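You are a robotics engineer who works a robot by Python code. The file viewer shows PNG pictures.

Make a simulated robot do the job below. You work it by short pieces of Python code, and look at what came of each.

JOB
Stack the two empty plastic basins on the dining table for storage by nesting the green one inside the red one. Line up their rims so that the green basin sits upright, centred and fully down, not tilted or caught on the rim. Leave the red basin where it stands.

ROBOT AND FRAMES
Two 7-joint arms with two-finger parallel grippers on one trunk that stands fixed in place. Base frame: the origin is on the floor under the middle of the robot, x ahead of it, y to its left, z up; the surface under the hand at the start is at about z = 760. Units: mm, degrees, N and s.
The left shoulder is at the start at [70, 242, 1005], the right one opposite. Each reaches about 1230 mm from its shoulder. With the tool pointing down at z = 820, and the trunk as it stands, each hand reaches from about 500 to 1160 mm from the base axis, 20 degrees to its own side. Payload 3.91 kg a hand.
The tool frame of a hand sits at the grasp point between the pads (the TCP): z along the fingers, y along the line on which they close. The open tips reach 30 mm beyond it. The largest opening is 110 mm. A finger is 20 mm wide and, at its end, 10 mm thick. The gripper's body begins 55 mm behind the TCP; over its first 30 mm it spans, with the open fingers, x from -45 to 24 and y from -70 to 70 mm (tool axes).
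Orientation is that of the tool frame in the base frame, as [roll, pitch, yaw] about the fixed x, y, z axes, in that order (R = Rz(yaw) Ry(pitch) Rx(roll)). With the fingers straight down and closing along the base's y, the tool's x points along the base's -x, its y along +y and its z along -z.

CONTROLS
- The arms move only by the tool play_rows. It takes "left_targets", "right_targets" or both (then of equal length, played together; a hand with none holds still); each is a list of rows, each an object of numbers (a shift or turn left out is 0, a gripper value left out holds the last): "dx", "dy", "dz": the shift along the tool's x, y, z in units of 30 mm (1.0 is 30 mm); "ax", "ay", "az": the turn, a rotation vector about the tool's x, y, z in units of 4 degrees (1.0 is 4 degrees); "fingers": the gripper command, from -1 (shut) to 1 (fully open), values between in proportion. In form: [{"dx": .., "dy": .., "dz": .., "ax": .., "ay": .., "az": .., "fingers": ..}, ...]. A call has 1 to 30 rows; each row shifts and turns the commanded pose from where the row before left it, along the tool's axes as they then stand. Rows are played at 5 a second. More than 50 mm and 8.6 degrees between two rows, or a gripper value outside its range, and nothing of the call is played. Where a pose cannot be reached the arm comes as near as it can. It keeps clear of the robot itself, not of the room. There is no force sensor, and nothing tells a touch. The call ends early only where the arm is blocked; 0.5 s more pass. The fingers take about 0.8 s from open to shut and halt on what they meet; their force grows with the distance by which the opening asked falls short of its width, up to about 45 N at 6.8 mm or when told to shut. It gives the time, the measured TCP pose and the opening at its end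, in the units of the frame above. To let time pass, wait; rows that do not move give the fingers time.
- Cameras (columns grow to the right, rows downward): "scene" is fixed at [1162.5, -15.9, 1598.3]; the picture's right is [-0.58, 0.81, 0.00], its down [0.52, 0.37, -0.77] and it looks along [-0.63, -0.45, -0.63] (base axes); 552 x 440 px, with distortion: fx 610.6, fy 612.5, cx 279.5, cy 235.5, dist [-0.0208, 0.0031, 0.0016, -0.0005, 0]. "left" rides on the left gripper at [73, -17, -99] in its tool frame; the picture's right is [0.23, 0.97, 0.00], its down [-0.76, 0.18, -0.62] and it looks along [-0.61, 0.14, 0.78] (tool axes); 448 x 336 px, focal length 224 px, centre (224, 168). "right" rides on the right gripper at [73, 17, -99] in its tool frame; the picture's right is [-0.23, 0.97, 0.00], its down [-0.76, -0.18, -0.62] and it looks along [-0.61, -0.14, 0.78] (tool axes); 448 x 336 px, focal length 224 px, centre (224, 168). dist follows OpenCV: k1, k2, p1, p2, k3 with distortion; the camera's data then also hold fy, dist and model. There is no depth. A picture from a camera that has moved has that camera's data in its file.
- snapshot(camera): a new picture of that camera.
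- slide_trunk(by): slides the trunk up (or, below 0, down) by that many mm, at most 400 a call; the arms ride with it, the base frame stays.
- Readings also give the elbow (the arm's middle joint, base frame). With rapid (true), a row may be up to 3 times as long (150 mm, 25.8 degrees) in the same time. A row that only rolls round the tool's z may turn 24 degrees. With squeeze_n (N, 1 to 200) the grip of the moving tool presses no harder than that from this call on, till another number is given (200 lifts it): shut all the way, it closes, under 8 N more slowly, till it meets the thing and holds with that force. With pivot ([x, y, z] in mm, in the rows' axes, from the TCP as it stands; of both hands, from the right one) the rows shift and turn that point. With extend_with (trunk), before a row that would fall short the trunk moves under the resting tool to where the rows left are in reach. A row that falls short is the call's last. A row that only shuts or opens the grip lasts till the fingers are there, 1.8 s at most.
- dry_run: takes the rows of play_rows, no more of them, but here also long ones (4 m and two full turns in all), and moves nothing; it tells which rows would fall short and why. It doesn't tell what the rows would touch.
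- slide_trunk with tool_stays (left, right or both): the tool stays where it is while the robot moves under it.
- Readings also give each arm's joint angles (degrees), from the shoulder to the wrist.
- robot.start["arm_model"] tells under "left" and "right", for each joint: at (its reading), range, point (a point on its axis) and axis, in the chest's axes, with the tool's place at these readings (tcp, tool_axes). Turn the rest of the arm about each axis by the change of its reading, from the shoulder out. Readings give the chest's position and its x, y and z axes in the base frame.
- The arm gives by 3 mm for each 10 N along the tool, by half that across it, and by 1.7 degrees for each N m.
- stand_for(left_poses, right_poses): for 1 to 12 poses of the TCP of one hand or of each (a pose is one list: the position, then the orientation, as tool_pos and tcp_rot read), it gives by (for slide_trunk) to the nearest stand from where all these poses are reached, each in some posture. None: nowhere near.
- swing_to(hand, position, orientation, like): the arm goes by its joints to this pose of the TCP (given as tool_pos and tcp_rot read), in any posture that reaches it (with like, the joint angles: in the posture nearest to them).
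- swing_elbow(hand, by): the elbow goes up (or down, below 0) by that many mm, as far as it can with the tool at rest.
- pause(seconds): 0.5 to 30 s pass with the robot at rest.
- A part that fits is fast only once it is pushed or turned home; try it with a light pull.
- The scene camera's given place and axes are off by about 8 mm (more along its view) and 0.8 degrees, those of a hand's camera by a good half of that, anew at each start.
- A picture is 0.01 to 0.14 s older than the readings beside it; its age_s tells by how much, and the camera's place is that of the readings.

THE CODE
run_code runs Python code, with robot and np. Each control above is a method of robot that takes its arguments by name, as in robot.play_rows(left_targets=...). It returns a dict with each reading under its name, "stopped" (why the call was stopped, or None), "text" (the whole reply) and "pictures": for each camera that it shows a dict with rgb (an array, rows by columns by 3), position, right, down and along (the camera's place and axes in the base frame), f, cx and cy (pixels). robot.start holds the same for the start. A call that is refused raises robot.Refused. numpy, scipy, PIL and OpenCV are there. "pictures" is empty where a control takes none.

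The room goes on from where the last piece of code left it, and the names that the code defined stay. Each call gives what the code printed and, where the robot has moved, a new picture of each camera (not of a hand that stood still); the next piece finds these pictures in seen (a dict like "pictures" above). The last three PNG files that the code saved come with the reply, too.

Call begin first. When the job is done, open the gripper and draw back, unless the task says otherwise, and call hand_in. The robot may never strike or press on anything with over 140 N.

Request:
begin()

```text
The code runs in /workdir/runs/start0.
time: 0.0
left_tool_pos: [802.8, -61.8, 1148.7]
left_tcp_rot: [179.9, 0.0, -180.0]
left_grip_width: 109.8
left_joint angles: [103.0, 15.1, -71.0, 78.6, -81.5, 113.8, -112.6]
left_elbow: [586.4, 350.2, 1136.6]
right_tool_pos: [496.2, -574.1, 1137.5]
right_tcp_rot: [179.9, 0.0, -179.9]
right_grip_width: 109.9
right_joint angles: [20.5, 114.1, 1.7, 114.9, 120.6, -100.1, 23.7]
right_elbow: [28.0, -735.7, 1226.2]
trunk travel left (down, up): [-450.0, 490.0]
chest position: [7.2, -4.5, 1004.2]
chest axes: [[1.0, 0.0, -0.0077], [0.0, 1.0, 0.0041], [0.0077, -0.0041, 1.0]]
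at 0 s; pictures: scene, right, left
```

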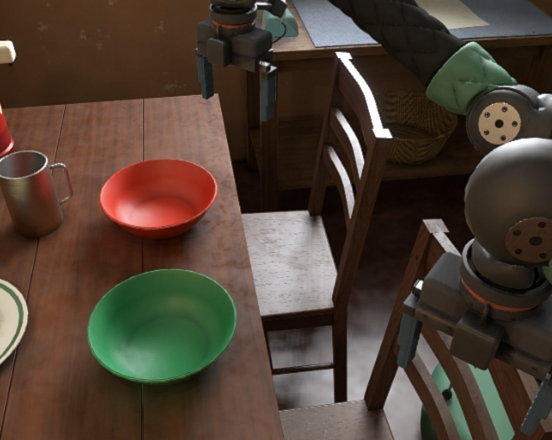

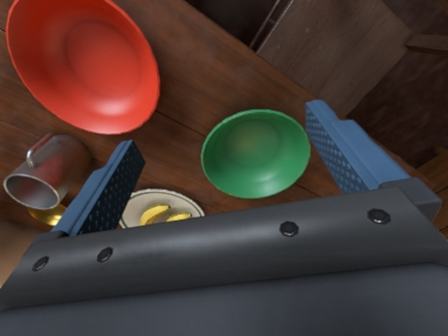

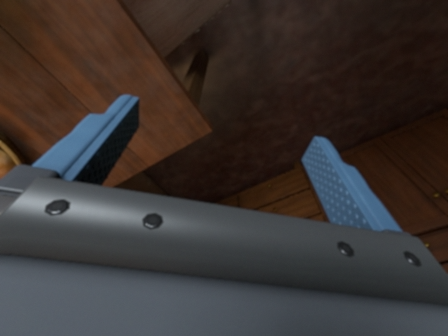

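```python
from PIL import Image
import cv2
print(robot.start.keys())
for k,v in robot.start['pictures'].items():
    print(k,{a:(b if a!='rgb' else b.shape) for a,b in v.items()})
def save(p,name,s=2):
    im=Image.fromarray(p['rgb']); im=im.resize((im.width*s,im.height*s),Image.LANCZOS); im.save(name)
save(robot.start['pictures']['scene'],'s.png',3)
save(robot.start['pictures']['right'],'r.png',3)
print(robot.start['arm_model'])
```

```text
dict_keys(['stopped', 'text', 'time', 'left_tool_pos', 'left_tcp_rot', 'left_grip_width', 'left_joint angles', 'left_elbow', 'right_tool_pos', 'right_tcp_rot', 'right_grip_width', 'right_joint angles', 'right_elbow', 'trunk travel left (down, up)', 'chest position', 'chest axes', 'pictures', 'arm_model'])
scene {'position': array([1162.5,  -15.9, 1598.3]), 'right': array([-0.5816,  0.8135,  0.    ]), 'down': array([ 0.516 ,  0.3689, -0.7731]), 'along': array([-0.6289, -0.4496, -0.6343]), 'f': 610.6, 'cx': 279.5, 'cy': 235.5, 'fy': 612.5, 'dist': array([-0.0208,  0.0031,  0.0016, -0.0005,  0.    ]), 'model': 'radial', 'age_s': 0.048, 'rgb': (440, 552, 3)}
right {'position': array([ 424. , -556.5, 1237.4]), 'right': array([2.274e-01, 9.738e-01, 7.000e-04]), 'down': array([ 0.7619, -0.1784,  0.6227]), 'along': array([ 0.6064, -0.1411, -0.7825]), 'f': 223.6, 'cx': 224.0, 'cy': 168.0, 'age_s': 0.05, 'rgb': (336, 448, 3)}
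left {'position': array([ 728.8,  -78.6, 1246.8]), 'right': array([-0.228 ,  0.9736,  0.0012]), 'down': array([0.7627, 0.1777, 0.6219]), 'along': array([ 0.6053,  0.1427, -0.7831]), 'f': 223.6, 'cx': 224.0, 'cy': 168.0, 'age_s': 0.022, 'rgb': (336, 448, 3)}
{'left': {'at': [103.0, 15.07, -71.03, 78.64, -81.53, 113.76, -112.57], 'range': [[-66.0, 170.0], [-23.0, 147.0], [-147.0, 147.0], [2.0, 144.0], [-164.0, 164.0], [-115.0, 115.0], [-172.0, 172.0]], 'point': [[62.3, 159.9, 0.6], [62.3, 246.6, 0.2], [214.6, 288.9, 36.5], [576.2, 353.8, 135.0], [664.4, 235.4, 206.5], [781.6, -50.5, 346.9], [782.4, -50.9, 291.9]], 'axis': [[0.0, -1.0, 0.0041], [-0.2325, 0.0039, 0.9726], [-0.9392, -0.2609, -0.2234], [0.302, -0.3176, -0.8988], [-0.3454, 0.8424, -0.4137], [0.9233, 0.3839, 0.0109], [-0.0146, 0.0068, 0.9999]], 'slides': [False, False, False, False, False, False, False], 'tcp': [784.4, -51.8, 157.0], 'tool_axes': [[-0.9999, -0.0001, -0.0146], [0.0, 1.0, -0.0068], [0.0146, -0.0068, -0.9999]]}, 'right': {'at': [20.53, 114.11, 1.71, 114.92, 120.58, -100.07, 23.67], 'range': [[-66.0, 170.0], [-23.0, 147.0], [-147.0, 147.0], [2.0, 144.0], [-164.0, 164.0], [-115.0, 115.0], [-172.0, 172.0]], 'point': [[62.2, -151.8, 1.8], [62.2, -238.4, 2.2], [38.5, -386.3, 64.7], [17.5, -730.7, 224.7], [170.6, -697.8, 273.2], [475.9, -563.3, 336.0], [476.7, -563.7, 281.0]], 'axis': [[0.0, -1.0, 0.0041], [-0.9338, -0.0014, -0.3579], [-0.1462, -0.9112, 0.3851], [-0.3543, 0.4117, 0.8396], [0.8992, 0.3964, 0.1851], [0.4012, -0.9159, 0.0124], [0.0146, -0.0072, -0.9999]], 'slides': [False, False, False, False, False, False, False], 'tcp': [478.6, -564.6, 146.1], 'tool_axes': [[-0.9999, 0.0001, -0.0146], [0.0002, 1.0, -0.0072], [0.0146, -0.0072, -0.9999]]}}
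at 0 s; pictures: s.png, r.png
```

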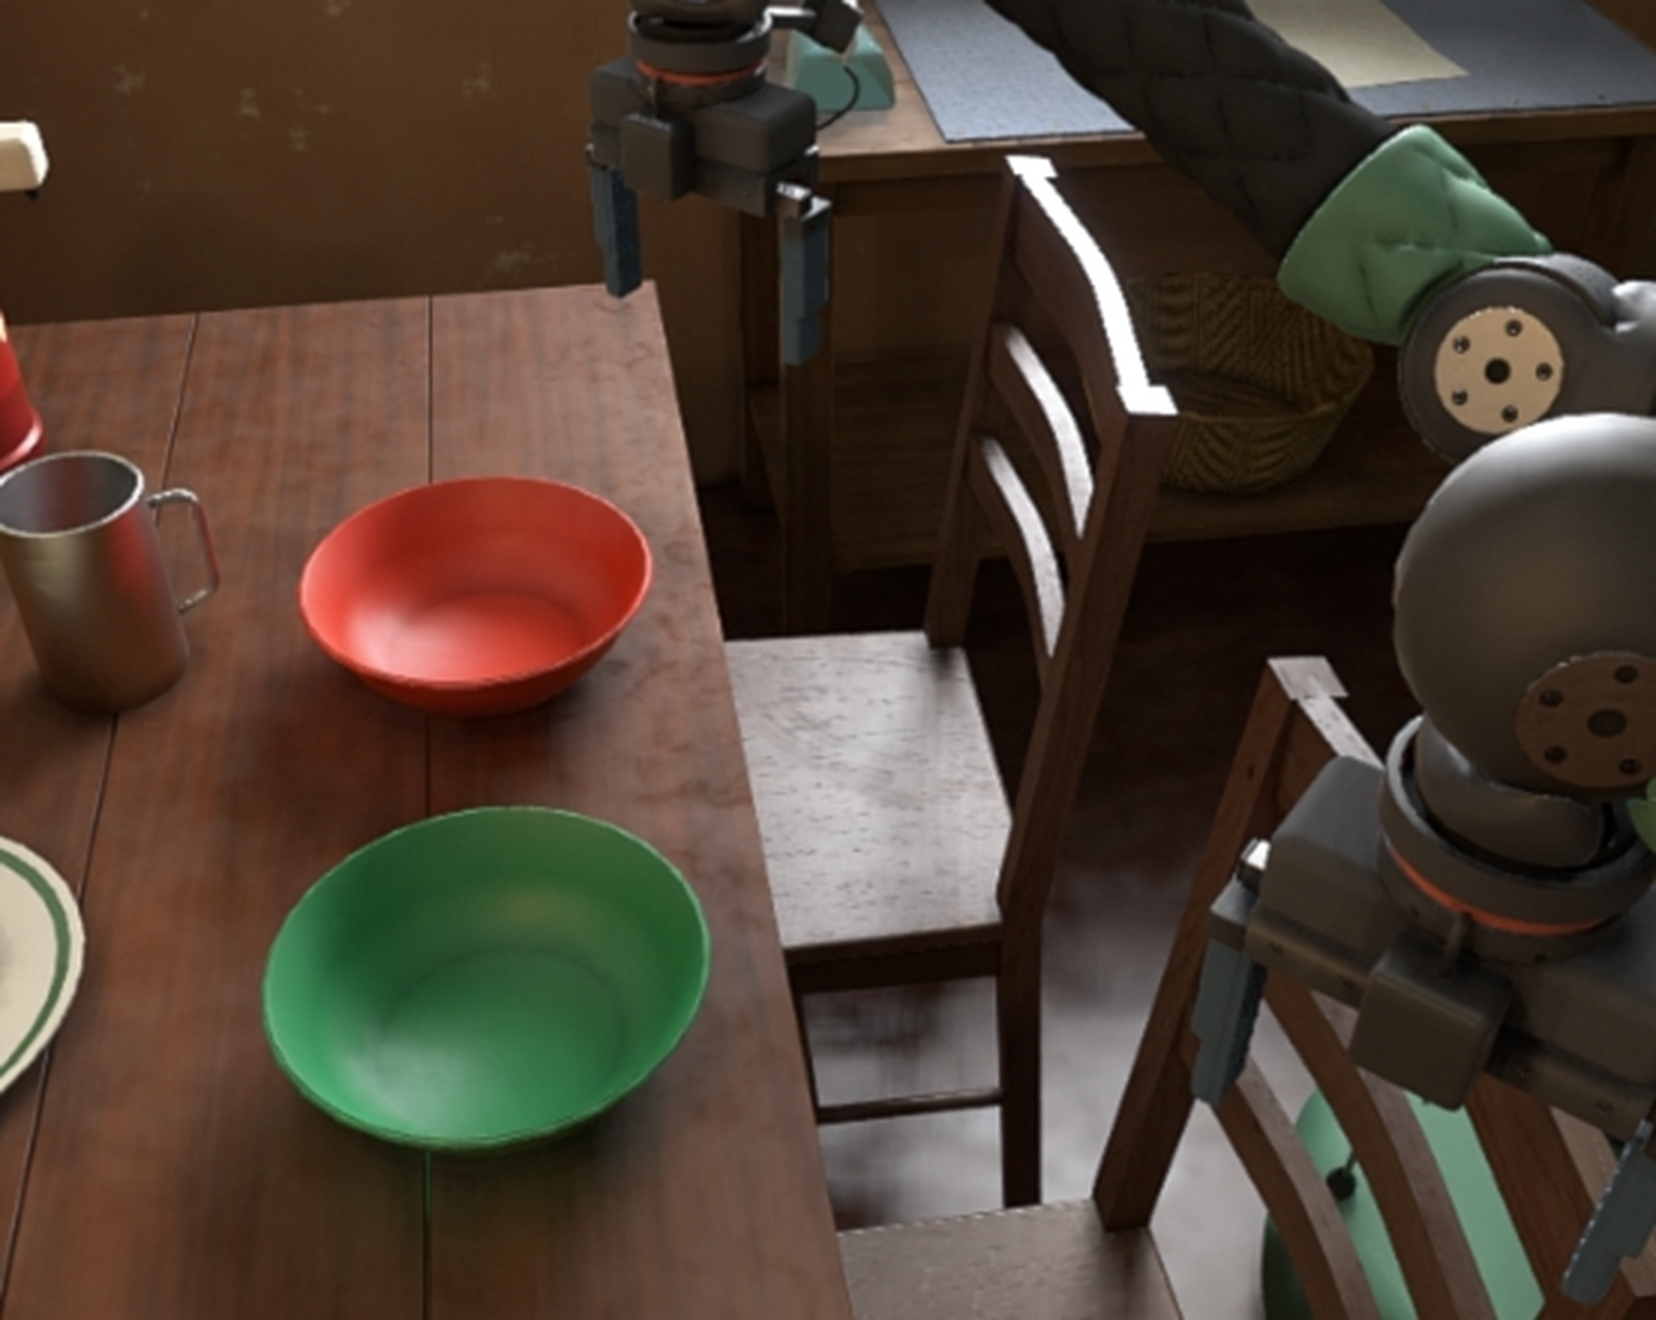

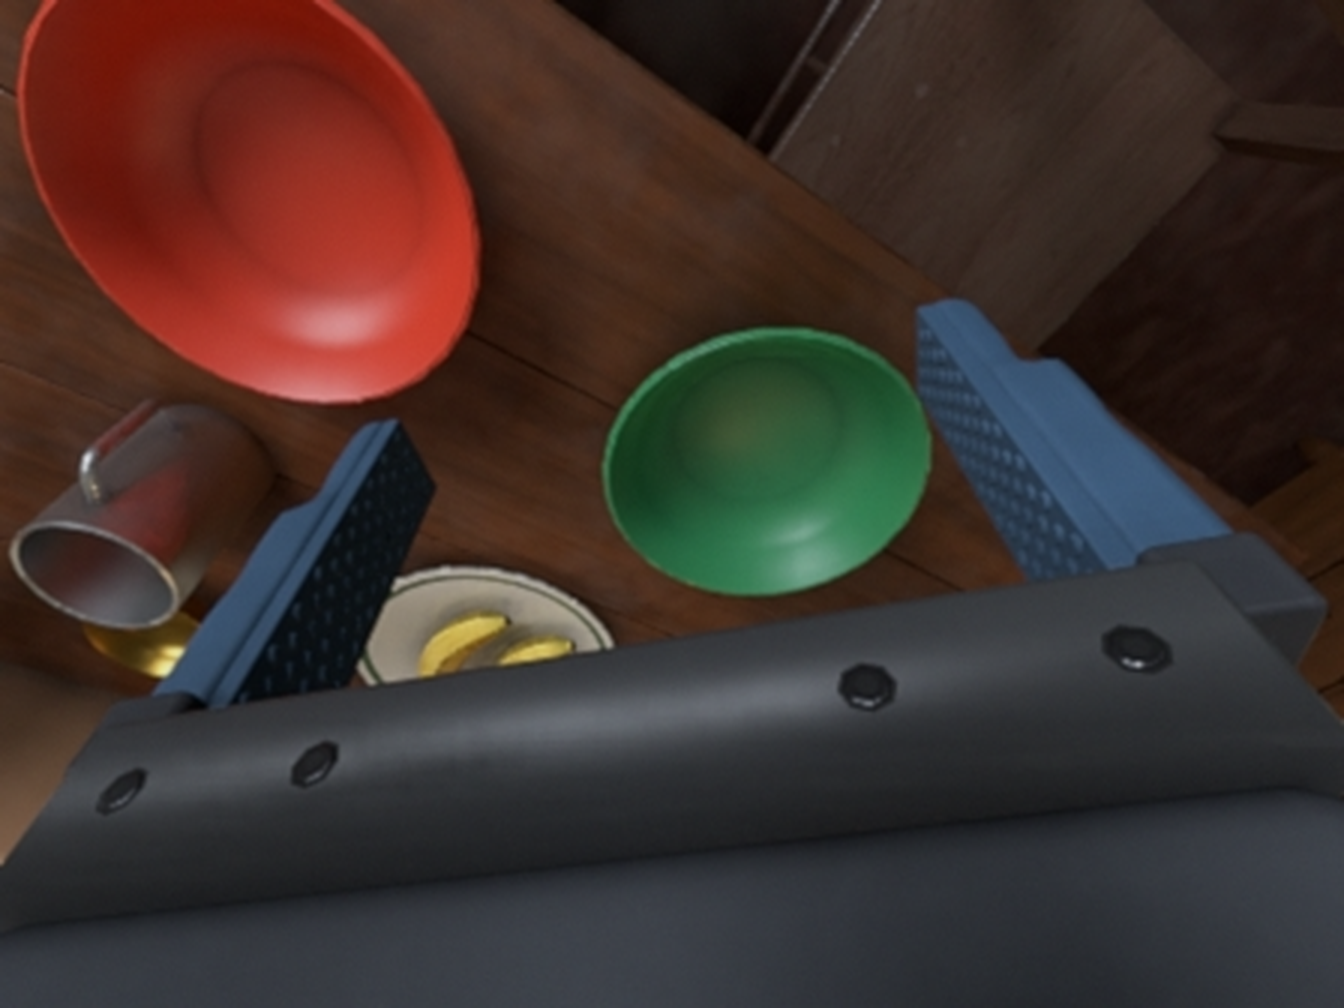

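```python
from scipy.optimize import least_squares
from scipy.spatial.transform import Rotation as Rot
def proj(p,X):
    X=np.atleast_2d(X).astype(float)-p['position']
    x=X@p['right']; y=X@p['down']; z=X@p['along']
    x=x/z;y=y/z
    if 'dist' in p:
        k1,k2,p1,p2,k3=p['dist']; r2=x*x+y*y; c=1+k1*r2+k2*r2**2+k3*r2**3
        x,y=x*c+2*p1*x*y+p2*(r2+2*x*x), y*c+p1*(r2+2*y*y)+2*p2*x*y
    return np.stack([p['f']*x+p['cx'],p.get('fy',p['f'])*y+p['cy']],1)
def ray(p,uv):
    uv=np.atleast_2d(uv).astype(float)
    K=np.array([[p['f'],0,p['cx']],[0,p.get('fy',p['f']),p['cy']],[0,0,1]])
    n=cv2.undistortPoints(uv.reshape(-1,1,2),K,np.array(p.get('dist',np.zeros(5)))).reshape(-1,2)
    d=n[:,:1]*p['right']+n[:,1:]*p['down']+p['along']
    return d/np.linalg.norm(d,axis=1,keepdims=True)
def onz(p,uv,z):
    d=ray(p,uv); return p['position']+d*((z-p['position'][2])/d[:,2:3])
S0=robot.start['pictures']['scene'];R0=robot.start['pictures']['right']
def masks(p):
    a=p['rgb'].astype(float); r,g,b=a[...,0],a[...,1],a[...,2]
    gm=(g>1.25*r)&(g>1.1*b)&(g>25)
    rm=(r>2.7*g)&(r>90)
    return gm,rm
def outline(m,seed):
    n,l=cv2.connectedComponents(m.astype(np.uint8))
    mm=(l==l[seed[1],seed[0]]).astype(np.uint8)
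    c=max(cv2.findContours(mm,cv2.RETR_EXTERNAL,cv2.CHAIN_APPROX_NONE)[0],key=len)
    return c.reshape(-1,2).astype(float)
gS=outline(masks(S0)[0],(160,290)); gR=outline(masks(R0)[0],(250,180))
rS=outline(masks(S0)[1],(160,175)); rR=outline(masks(R0)[1],(60,80))
for name,p,cs in (('s.png',S0,(gS,rS)),('r.png',R0,(gR,rR))):
    im=cv2.resize(p['rgb'],None,fx=3,fy=3,interpolation=cv2.INTER_CUBIC)
    for c in cs:
        for u,v in c: cv2.circle(im,(int(u*3+1),int(v*3+1)),1,(255,255,255),-1)
    Image.fromarray(im).save(name)
def fitc(P):
    f=lambda q:np.linalg.norm(P[:,:2]-q[:2],axis=1)-q[2]
    s=least_squares(f,[*P[:,:2].mean(0),100],loss='soft_l1'); return np.round(s.x,1),np.round(np.std(s.fun),2)
for z in (800,820,840,860):
    print(z,'g',fitc(onz(S0,gS,z)),fitc(onz(R0,gR,z)),'r',fitc(onz(S0,rS[rS[:,1]<205],z)),fitc(onz(R0,rR[rR[:,1]>1],z)))
```

```text
800 g (array([ 684.2, -612.6,  131.6]), np.float64(2.47)) (array([ 755.3, -557. ,  130.8]), np.float64(1.25)) r (array([ 379.3, -908.4,  108.7]), np.float64(15.33)) (array([ 467.8, -827.7,  123.3]), np.float64(20.79))
820 g (array([ 696.1, -597.7,  128.3]), np.float64(2.41)) (array([ 740.1, -557. ,  124.9]), np.float64(1.19)) r (array([ 399., -886.,  106.]), np.float64(14.94)) (array([ 465.8, -815.3,  117.7]), np.float64(19.83))
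840 g (array([ 708.1, -582.7,  125. ]), np.float64(2.35)) (array([ 725. , -556.9,  118.9]), np.float64(1.13)) r (array([ 418.6, -863.6,  103.2]), np.float64(14.56)) (array([ 463.7, -802.9,  112. ]), np.float64(18.88))
860 g (array([ 720.1, -567.8,  121.7]), np.float64(2.28)) (array([ 709.8, -556.9,  112.9]), np.float64(1.08)) r (array([ 438.2, -841.2,  100.5]), np.float64(14.17)) (array([ 461.7, -790.5,  106.4]), np.float64(17.92))
at 0 s; pictures: s.png, r.png
```

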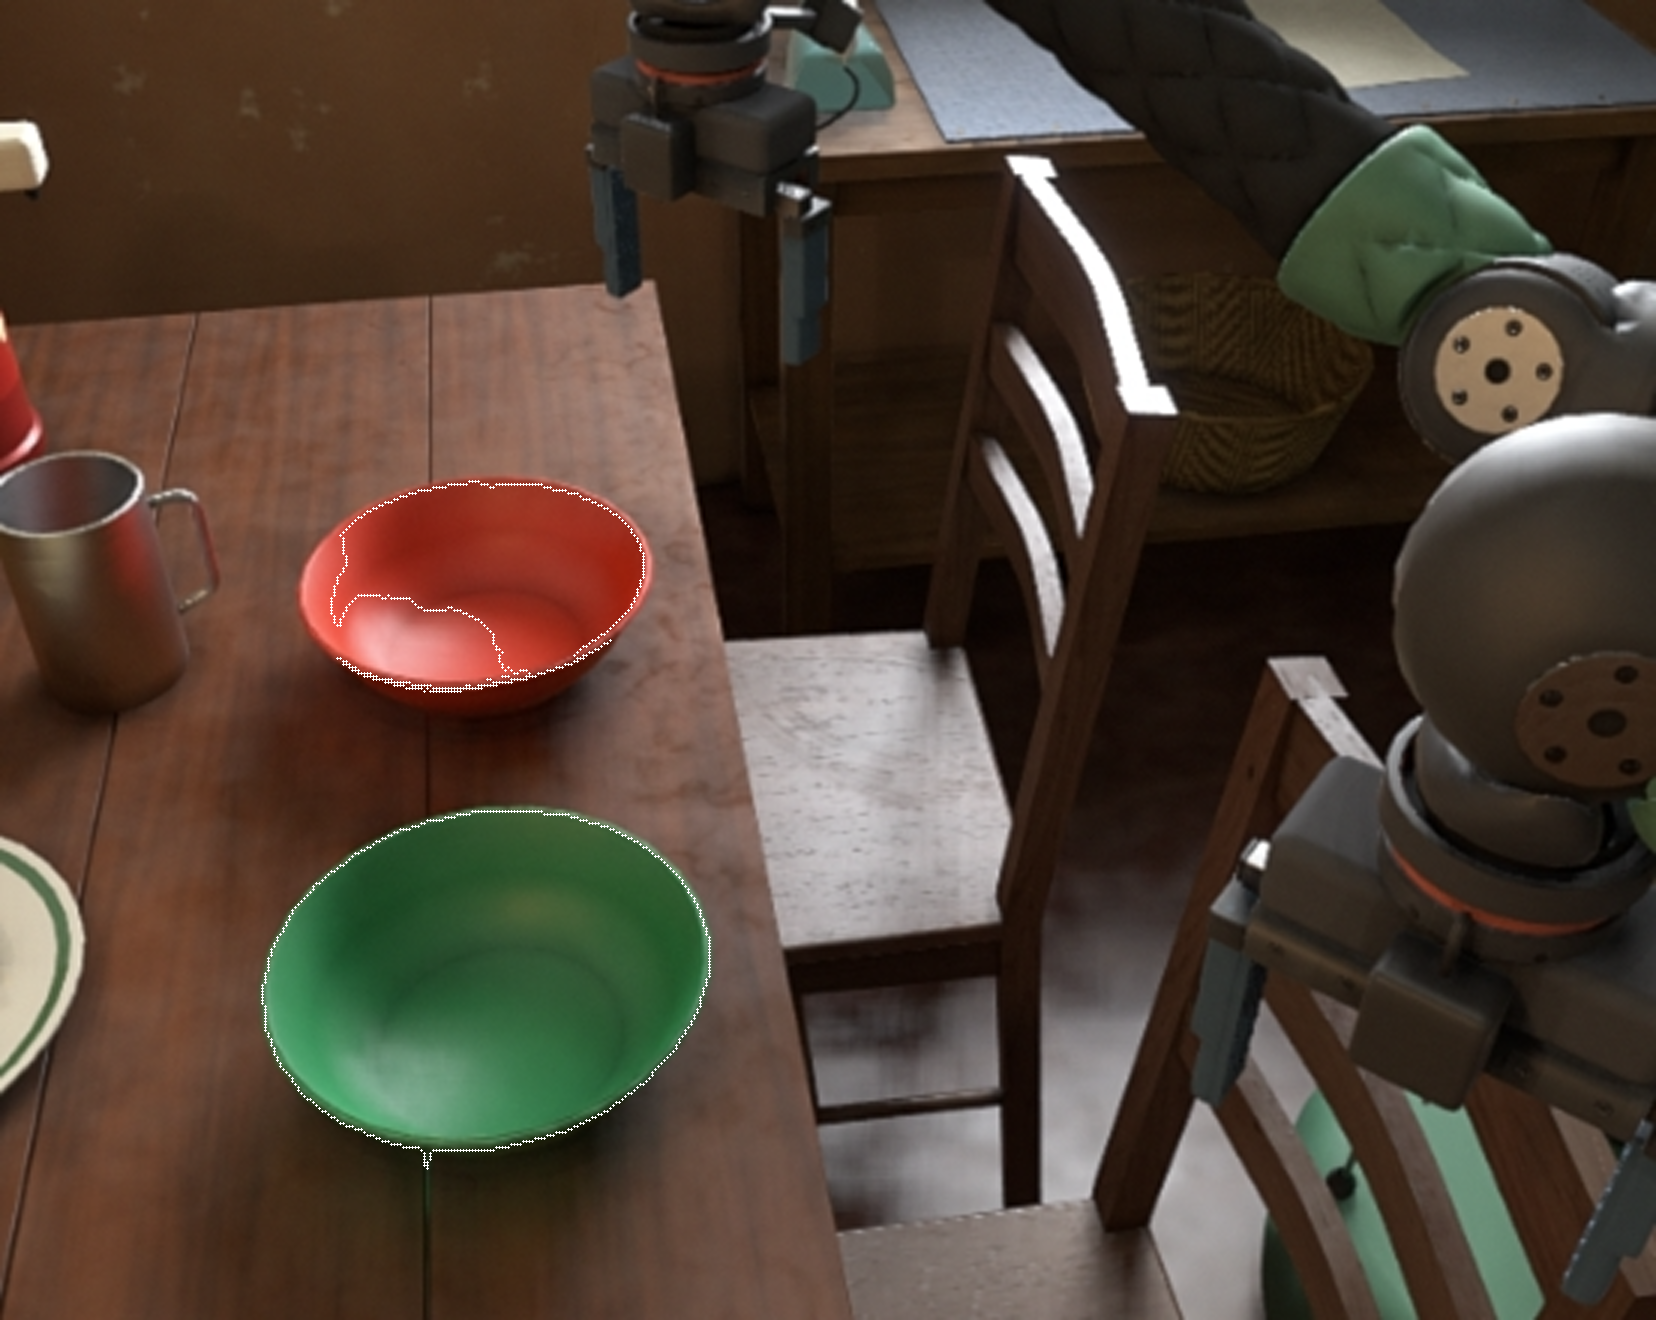

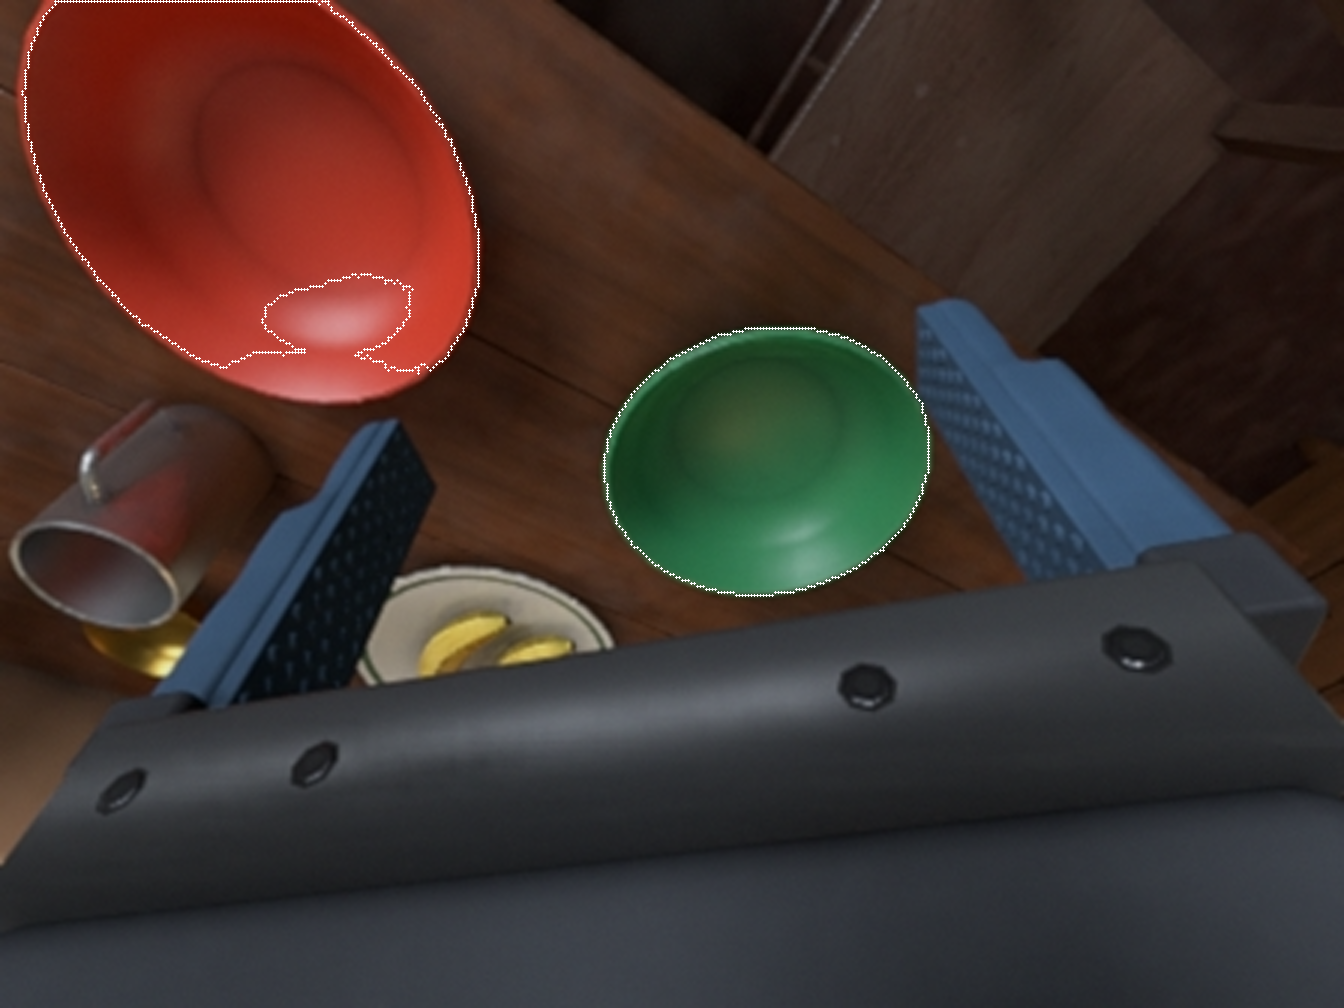

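```python
print('table edge',onz(S0,np.array([[654,281],[720,640],[780,940],[850,1310]])/3,760))
print('table edge R',onz(R0,np.array([[555,0],[770,160],[925,285],[1290,540]])/3,760))
print('seat',onz(S0,np.array([[965,648],[1000,920],[1150,1225],[1095,1200]])/3,450))
for z in (850,900,950,1000,1050):
    print(z,onz(S0,np.array([[1030,162],[1150,400],[1305,675]])/3,z).round().tolist())
def tri(ps,uvs):
    A=np.zeros((3,3));b=np.zeros(3)
    for p,uv in zip(ps,uvs):
        d=ray(p,uv)[0];M=np.eye(3)-np.outer(d,d);A+=M;b+=M@p['position']
    X=np.linalg.solve(A,b);return X,[ (proj(p,X)[0]-uv).round(1) for p,uv in zip(ps,uvs)]
print('jug top',tri([S0,R0],[np.array([68,493])/3,np.array([95,575])/3]))
print('seat R',onz(R0,np.array([[1220,130],[1330,130]])/3,450))
```

```text
table edge [[ -109.19747419 -1153.61117944   760.        ]
 [  319.16226419  -728.76613037   760.        ]
 [  539.04224222  -506.51960643   760.        ]
 [  725.59287363  -320.88707706   760.        ]]
table edge R [[ 421.82007152 -624.0391958   760.        ]
 [ 531.85455172 -516.35146418  760.        ]
 [ 638.79850047 -418.72304944  760.        ]
 [ 970.5146888   -80.3505083   760.        ]]
seat [[-128.64612216 -778.99563809  450.        ]
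 [ 178.91694014 -547.14447612  450.        ]
 [ 378.35154693 -294.44359982  450.        ]
 [ 382.75932421 -338.24764383  450.        ]]
850 [[-398.0, -893.0, 850.0], [-44.0, -568.0, 850.0], [215.0, -315.0, 850.0]]
900 [[-294.0, -834.0, 900.0], [37.0, -531.0, 900.0], [278.0, -295.0, 900.0]]
950 [[-190.0, -776.0, 950.0], [117.0, -494.0, 950.0], [342.0, -275.0, 950.0]]
1000 [[-85.0, -717.0, 1000.0], [198.0, -457.0, 1000.0], [405.0, -255.0, 1000.0]]
1050 [[19.0, -659.0, 1050.0], [278.0, -420.0, 1050.0], [468.0, -235.0, 1050.0]]
jug top (array([ 636.75620126, -995.75088996,  941.59435437]), [array([5.1, 7.1]), array([-8.6,  6.1])])
seat R [[680.19648285 -30.75995147 450.        ]
 [706.22971212  80.66462289 450.        ]]
at 0 s; pictures: none, as the robot has not moved
```

```python
last=robot.start
def RofE(e): return Rot.from_euler('xyz',e,degrees=True).as_matrix()
def EofR(R): return Rot.from_matrix(R).as_euler('xyz',degrees=True)
def pose(h='right'): return np.array(last[h+'_tool_pos'],float),RofE(last[h+'_tcp_rot'])
def mkrows(P0,R0_,P1,R1,step=25,astep=5,fingers=None):
    rv=Rot.from_matrix(R0_.T@R1).as_rotvec()
    n=max(1,int(np.ceil(max(np.linalg.norm(P1-P0)/step,np.degrees(np.linalg.norm(rv))/astep))))
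    rows=[];R=R0_.copy();dR=Rot.from_rotvec(rv/n).as_matrix()
    for i in range(n):
        d=R.T@((P1-P0)/n)/30; a=np.degrees(rv/n)/4
        r=dict(dx=float(d[0]),dy=float(d[1]),dz=float(d[2]),ax=float(a[0]),ay=float(a[1]),az=float(a[2]))
        if fingers is not None:r['fingers']=fingers
        rows.append(r);R=R@dR
    return rows
def show(h='right'):
    print('t',last['time'],'pos',last[h+'_tool_pos'],'rot',last[h+'_tcp_rot'],'w',last[h+'_grip_width'],'\n  q',last[h+'_joint angles'],'elbow',last[h+'_elbow'],'stopped',last['stopped'])
def go(P,R=None,step=25,astep=5,h='right',fingers=None,**kw):
    global last
    P0,Rr=pose(h)
    if R is None:R=Rr
    rows=mkrows(P0,Rr,np.array(P,float),R,step,astep,fingers)
    for i in range(0,len(rows),30):
        last=robot.play_rows(**{h+'_targets':rows[i:i+30]},**kw)
        if last['stopped']: print(last['text']);break
    show(h);return last
def dry(P,R=None,h='right'):
    P0,Rr=pose(h)
    if R is None:R=Rr
    rows=mkrows(P0,Rr,np.array(P,float),R,45,8)
    print(robot.dry_run(**{h+'_targets':rows[:30]})['text'])
def Rz(a):return Rot.from_euler('z',a,degrees=True).as_matrix()
def Ry(a):return Rot.from_euler('y',a,degrees=True).as_matrix()
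def Rx(a):return Rot.from_euler('x',a,degrees=True).as_matrix()
Rdown=np.diag([-1.,1,-1])
views=[('right',R0,pose())]
def snap(cam='right'):
    r=robot.snapshot(camera=cam); p=r['pictures'][cam]
    if cam=='right': views.append((cam,p,pose()))
    return p
Rt=Rz(-35)@Rdown@Ry(15)
print(Rt.round(2))
dry([520,-620,1080],Rt)
```

```text
[[-0.79  0.57 -0.21]
 [ 0.55  0.82  0.15]
 [ 0.26  0.   -0.97]]
every row is in reach
at 0 s; pictures: scene
```

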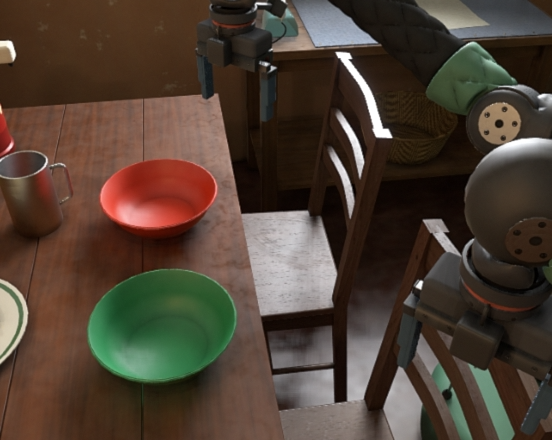

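```python
go([520,-640,1080],Rt)
p=snap(); save(p,'r.png',3)
```

```text
t 2.9 pos [519.4, -636.7, 1082.5] rot [-179.9, -15.0, 144.8] w 109.9 
  q [12.3, 117.5, -5.7, 105.3, 128.5, -100.2, 47.0] elbow [54.8, -726.4, 1253.3] stopped None
at 3 s; pictures: scene, right, r.png
```

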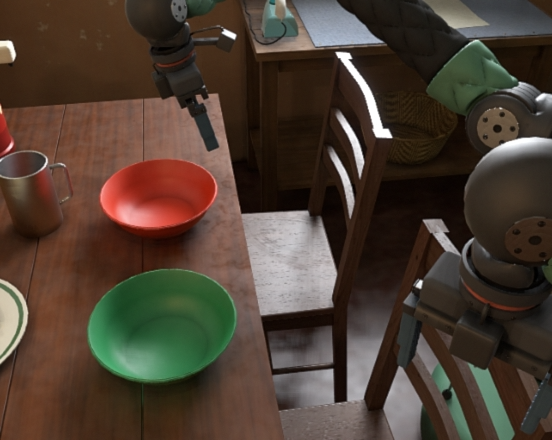

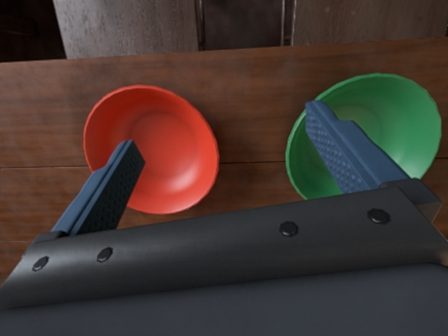

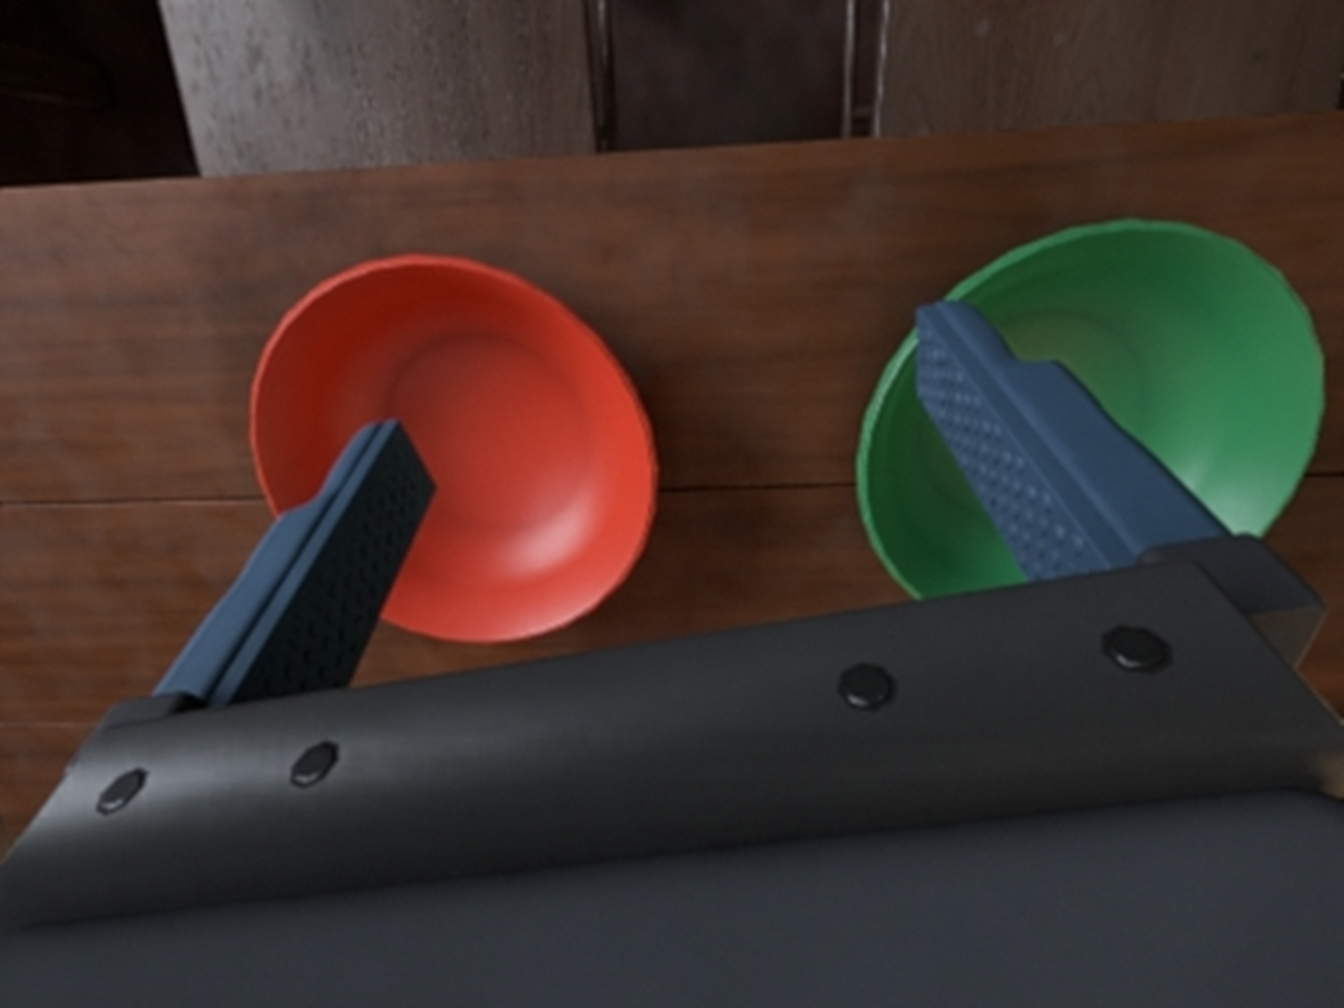

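```python
go([450,-790,1010],Rz(-35)@Rdown@Ry(12))
p=snap(); save(p,'r1.png',3)
go([690,-530,1010],Rz(-35)@Rdown@Ry(12))
p=snap(); save(p,'r2.png',3)
```

```text
t 4.9 pos [450.6, -792.5, 1009.4] rot [179.9, -12.0, 145.2] w 109.9 
  q [30.9, 117.4, -33.2, 100.4, 118.8, -96.5, 30.0] elbow [-21.8, -733.3, 1220.6] stopped None
t 8.5 pos [690.8, -529.0, 1008.8] rot [180.0, -12.0, 145.2] w 109.9 
  q [-23.8, 126.1, 19.4, 98.2, 131.0, -84.7, 51.8] elbow [234.8, -672.5, 1290.1] stopped None
at 9 s; pictures: scene, right, r1.png, r2.png
```

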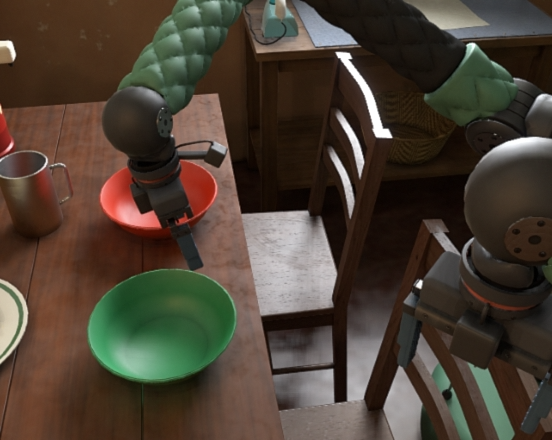

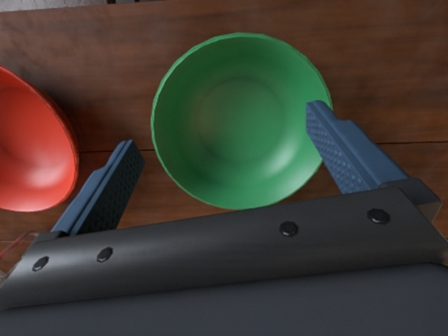

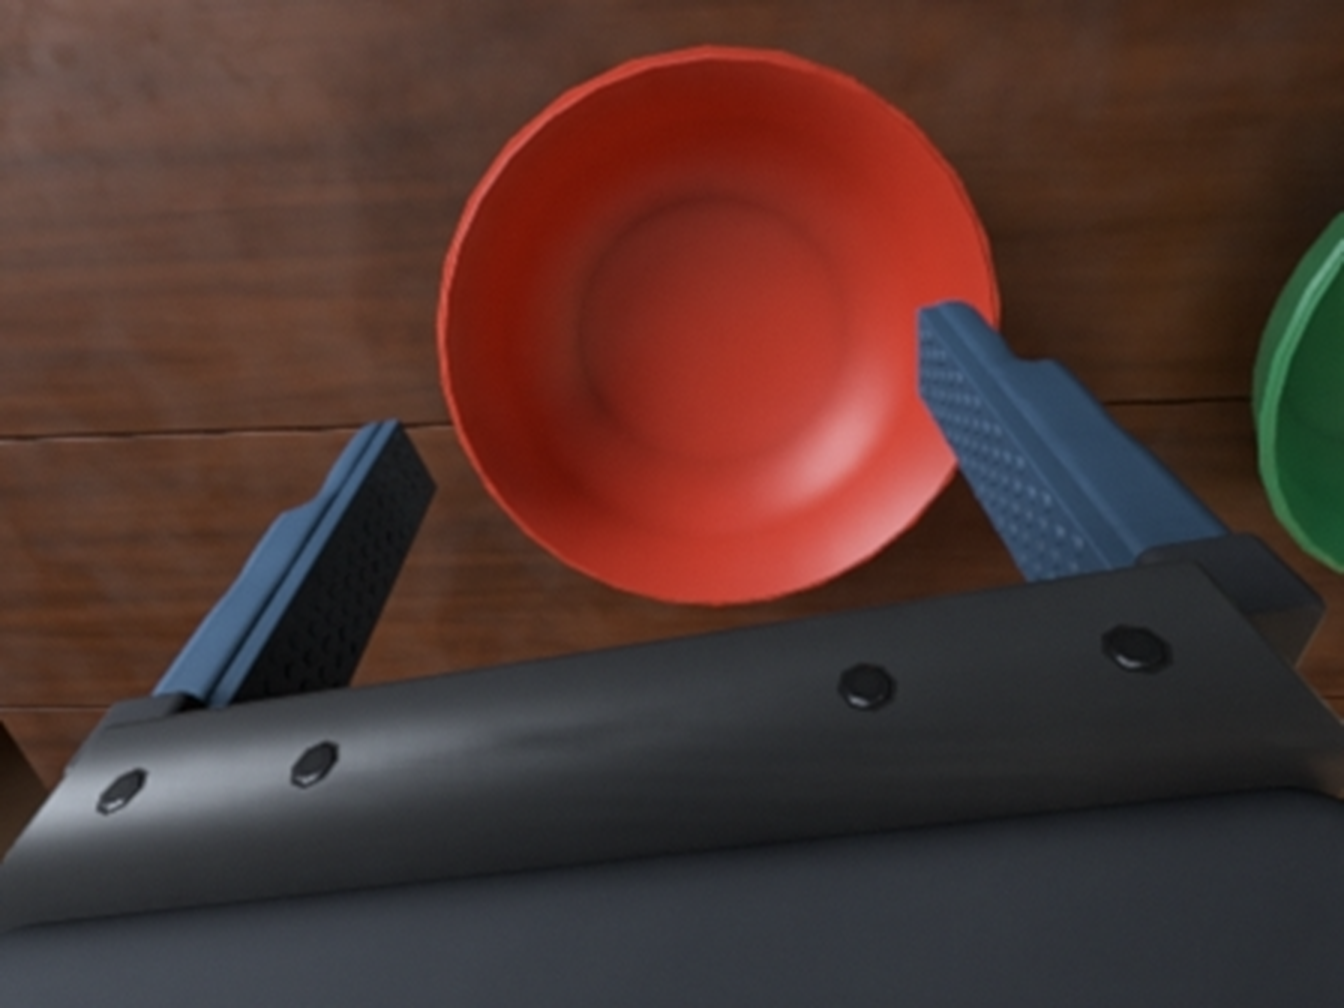

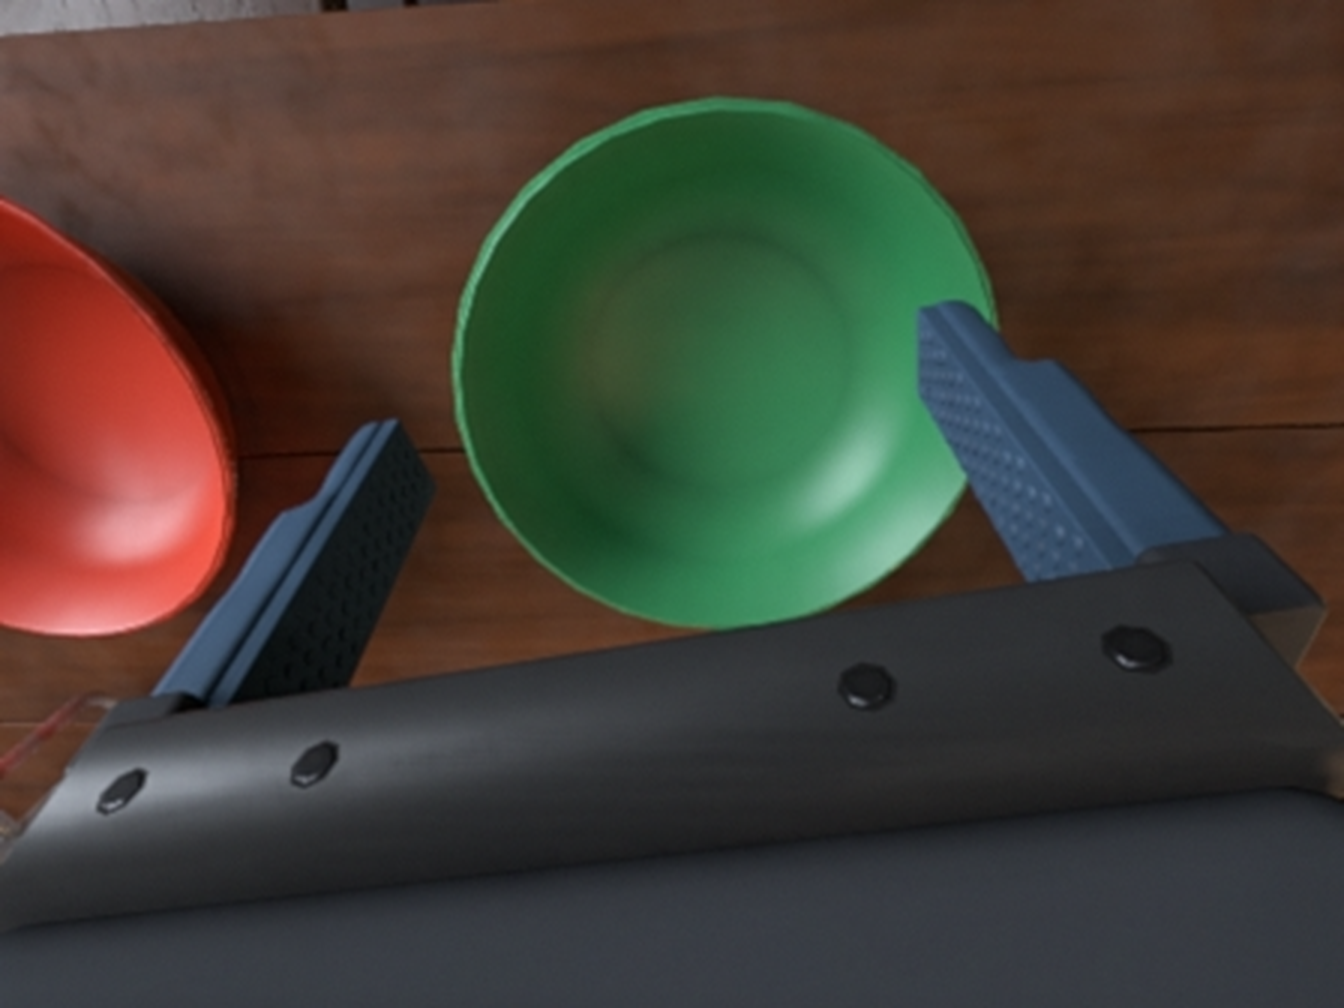

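```python
R2=Rz(35)@Rdown@Ry(5)
dry([640,-600,1000],R2)
go([640,-600,1000],R2,astep=6)
p=snap(); save(p,'r1.png',3)
R3=Rz(45)@Rdown@Ry(-12)
dry([520,-740,960],R3)
go([520,-740,960],R3)
p=snap(); save(p,'r2.png',3)
```

```text
every row is in reach
t 11.3 pos [637.2, -599.3, 999.7] rot [-179.9, -4.9, -145.0] w 109.9 
  q [-16.5, 111.9, 21.6, 104.9, 109.6, -92.6, -13.2] elbow [164.2, -740.9, 1198.4] stopped None
every row is in reach
time: 14.2
left_tool_pos: [803.4, -61.7, 1149.0]
left_tcp_rot: [179.8, -0.1, -180.0]
left_grip_width: 109.8
left_joint angles: [103.0, 15.1, -71.0, 78.8, -81.5, 113.8, -112.5]
left_elbow: [584.7, 350.0, 1137.6]
right_tool_pos: [575.3, -673.7, 1004.4]
right_tcp_rot: [-179.2, 2.4, -140.3]
right_grip_width: 109.9
right_joint angles: [3.3, 89.8, 18.9, 107.3, 96.3, -108.3, -21.2]
right_elbow: [106.0, -782.3, 1021.0]
right joints allow a turn about the tool's z of: [190.0, -150.0]
trunk travel left (down, up): [-452.0, 488.0]
chest position: [8.3, -5.9, 1006.1]
chest axes: [[1.0, 0.0007, -0.0089], [-0.0007, 1.0, 0.0052], [0.0089, -0.0052, 0.9999]]
stopped in row 6 (right hand): the arm was blocked; the commanded pose is now the measured one
t 14.2 pos [575.3, -673.7, 1004.4] rot [-179.2, 2.4, -140.3] w 109.9 
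  q [3.3, 89.8, 18.9, 107.3, 96.3, -108.3, -21.2] elbow [106.0, -782.3, 1021.0] stopped stopped in row 6 (right hand): the arm was blocked; the commanded pose is now the measured one
at 14 s; pictures: scene, right, r1.png, r2.png
```

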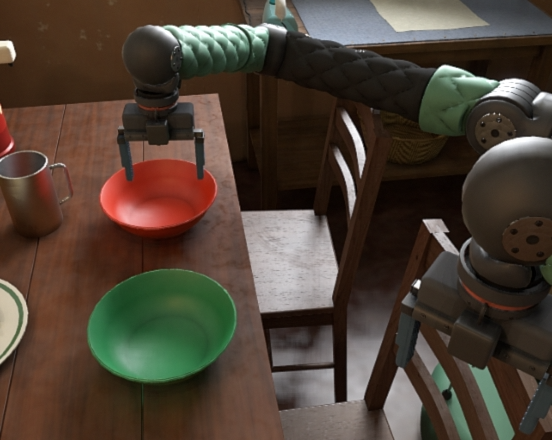

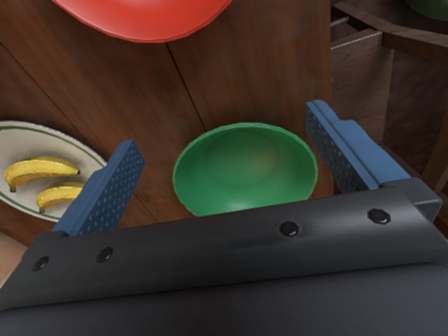

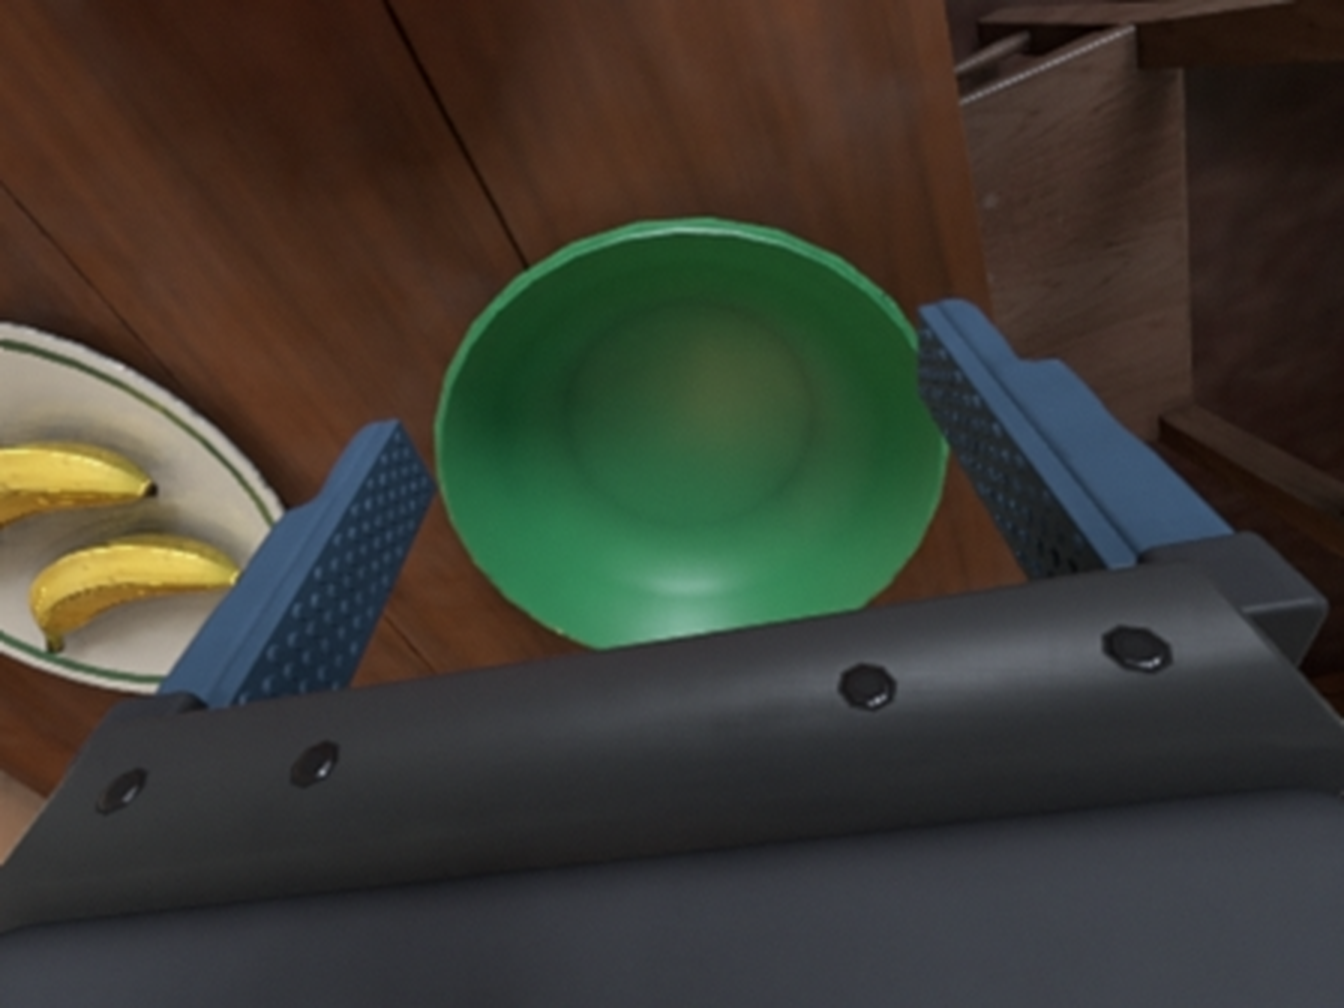

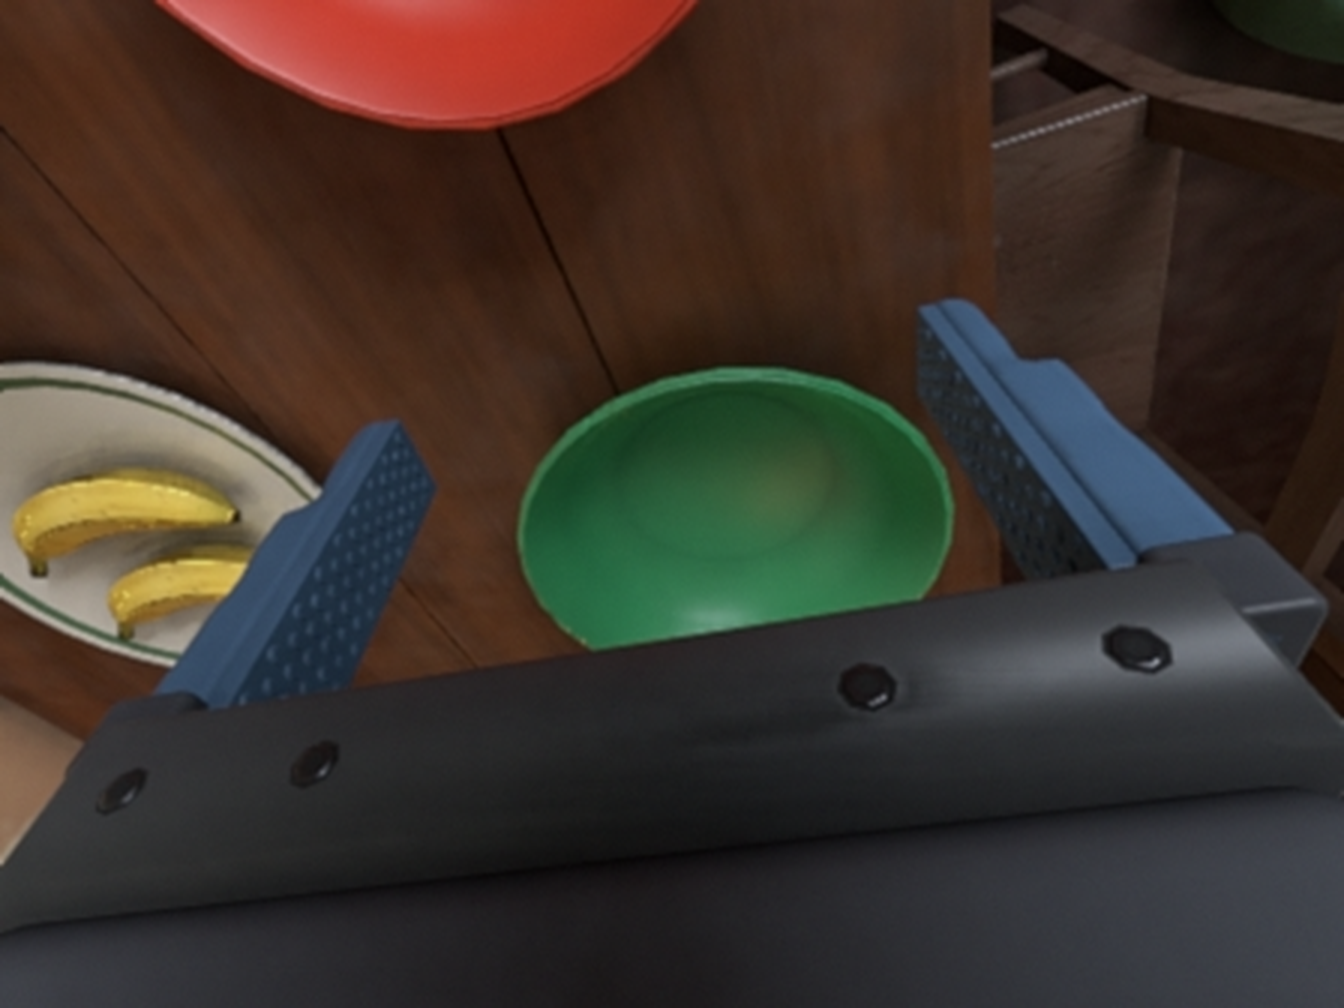

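```python
Sb=robot.snapshot(camera='scene')['pictures']['scene']
last=robot.slide_trunk(by=120); show(); print(last['text'])
S1=robot.snapshot(camera='scene')['pictures']['scene']
def crop(p,b,s=3): 
    return cv2.resize(p['rgb'][b[1]:b[3],b[0]:b[2]],None,fx=s,fy=s,interpolation=cv2.INTER_CUBIC)
b=(230,30,430,440)
Image.fromarray(np.hstack([crop(S0,b),crop(Sb,b),crop(S1,b)])).save('cmp.png')
```

```text
t 16.3 pos [573.9, -674.2, 1124.7] rot [-179.2, 2.4, -140.3] w 109.9 
  q [6.0, 89.8, 16.4, 107.2, 96.5, -108.5, -21.2] elbow [104.3, -780.4, 1138.7] stopped None
time: 16.3
left_tool_pos: [803.3, -61.6, 1267.7]
left_tcp_rot: [179.8, -0.1, -180.0]
left_grip_width: 109.8
left_joint angles: [102.9, 15.2, -70.9, 78.9, -81.5, 113.9, -112.4]
left_elbow: [582.7, 350.6, 1254.8]
right_tool_pos: [573.9, -674.2, 1124.7]
right_tcp_rot: [-179.2, 2.4, -140.3]
right_grip_width: 109.9
right_joint angles: [6.0, 89.8, 16.4, 107.2, 96.5, -108.5, -21.2]
right_elbow: [104.3, -780.4, 1138.7]
trunk travel left (down, up): [-572.0, 368.0]
chest position: [9.3, -5.8, 1123.9]
chest axes: [[1.0, 0.0, -0.0087], [0.0, 1.0, 0.0048], [0.0087, -0.0048, 1.0]]
at 16 s; pictures: scene, right, left, cmp.png
```

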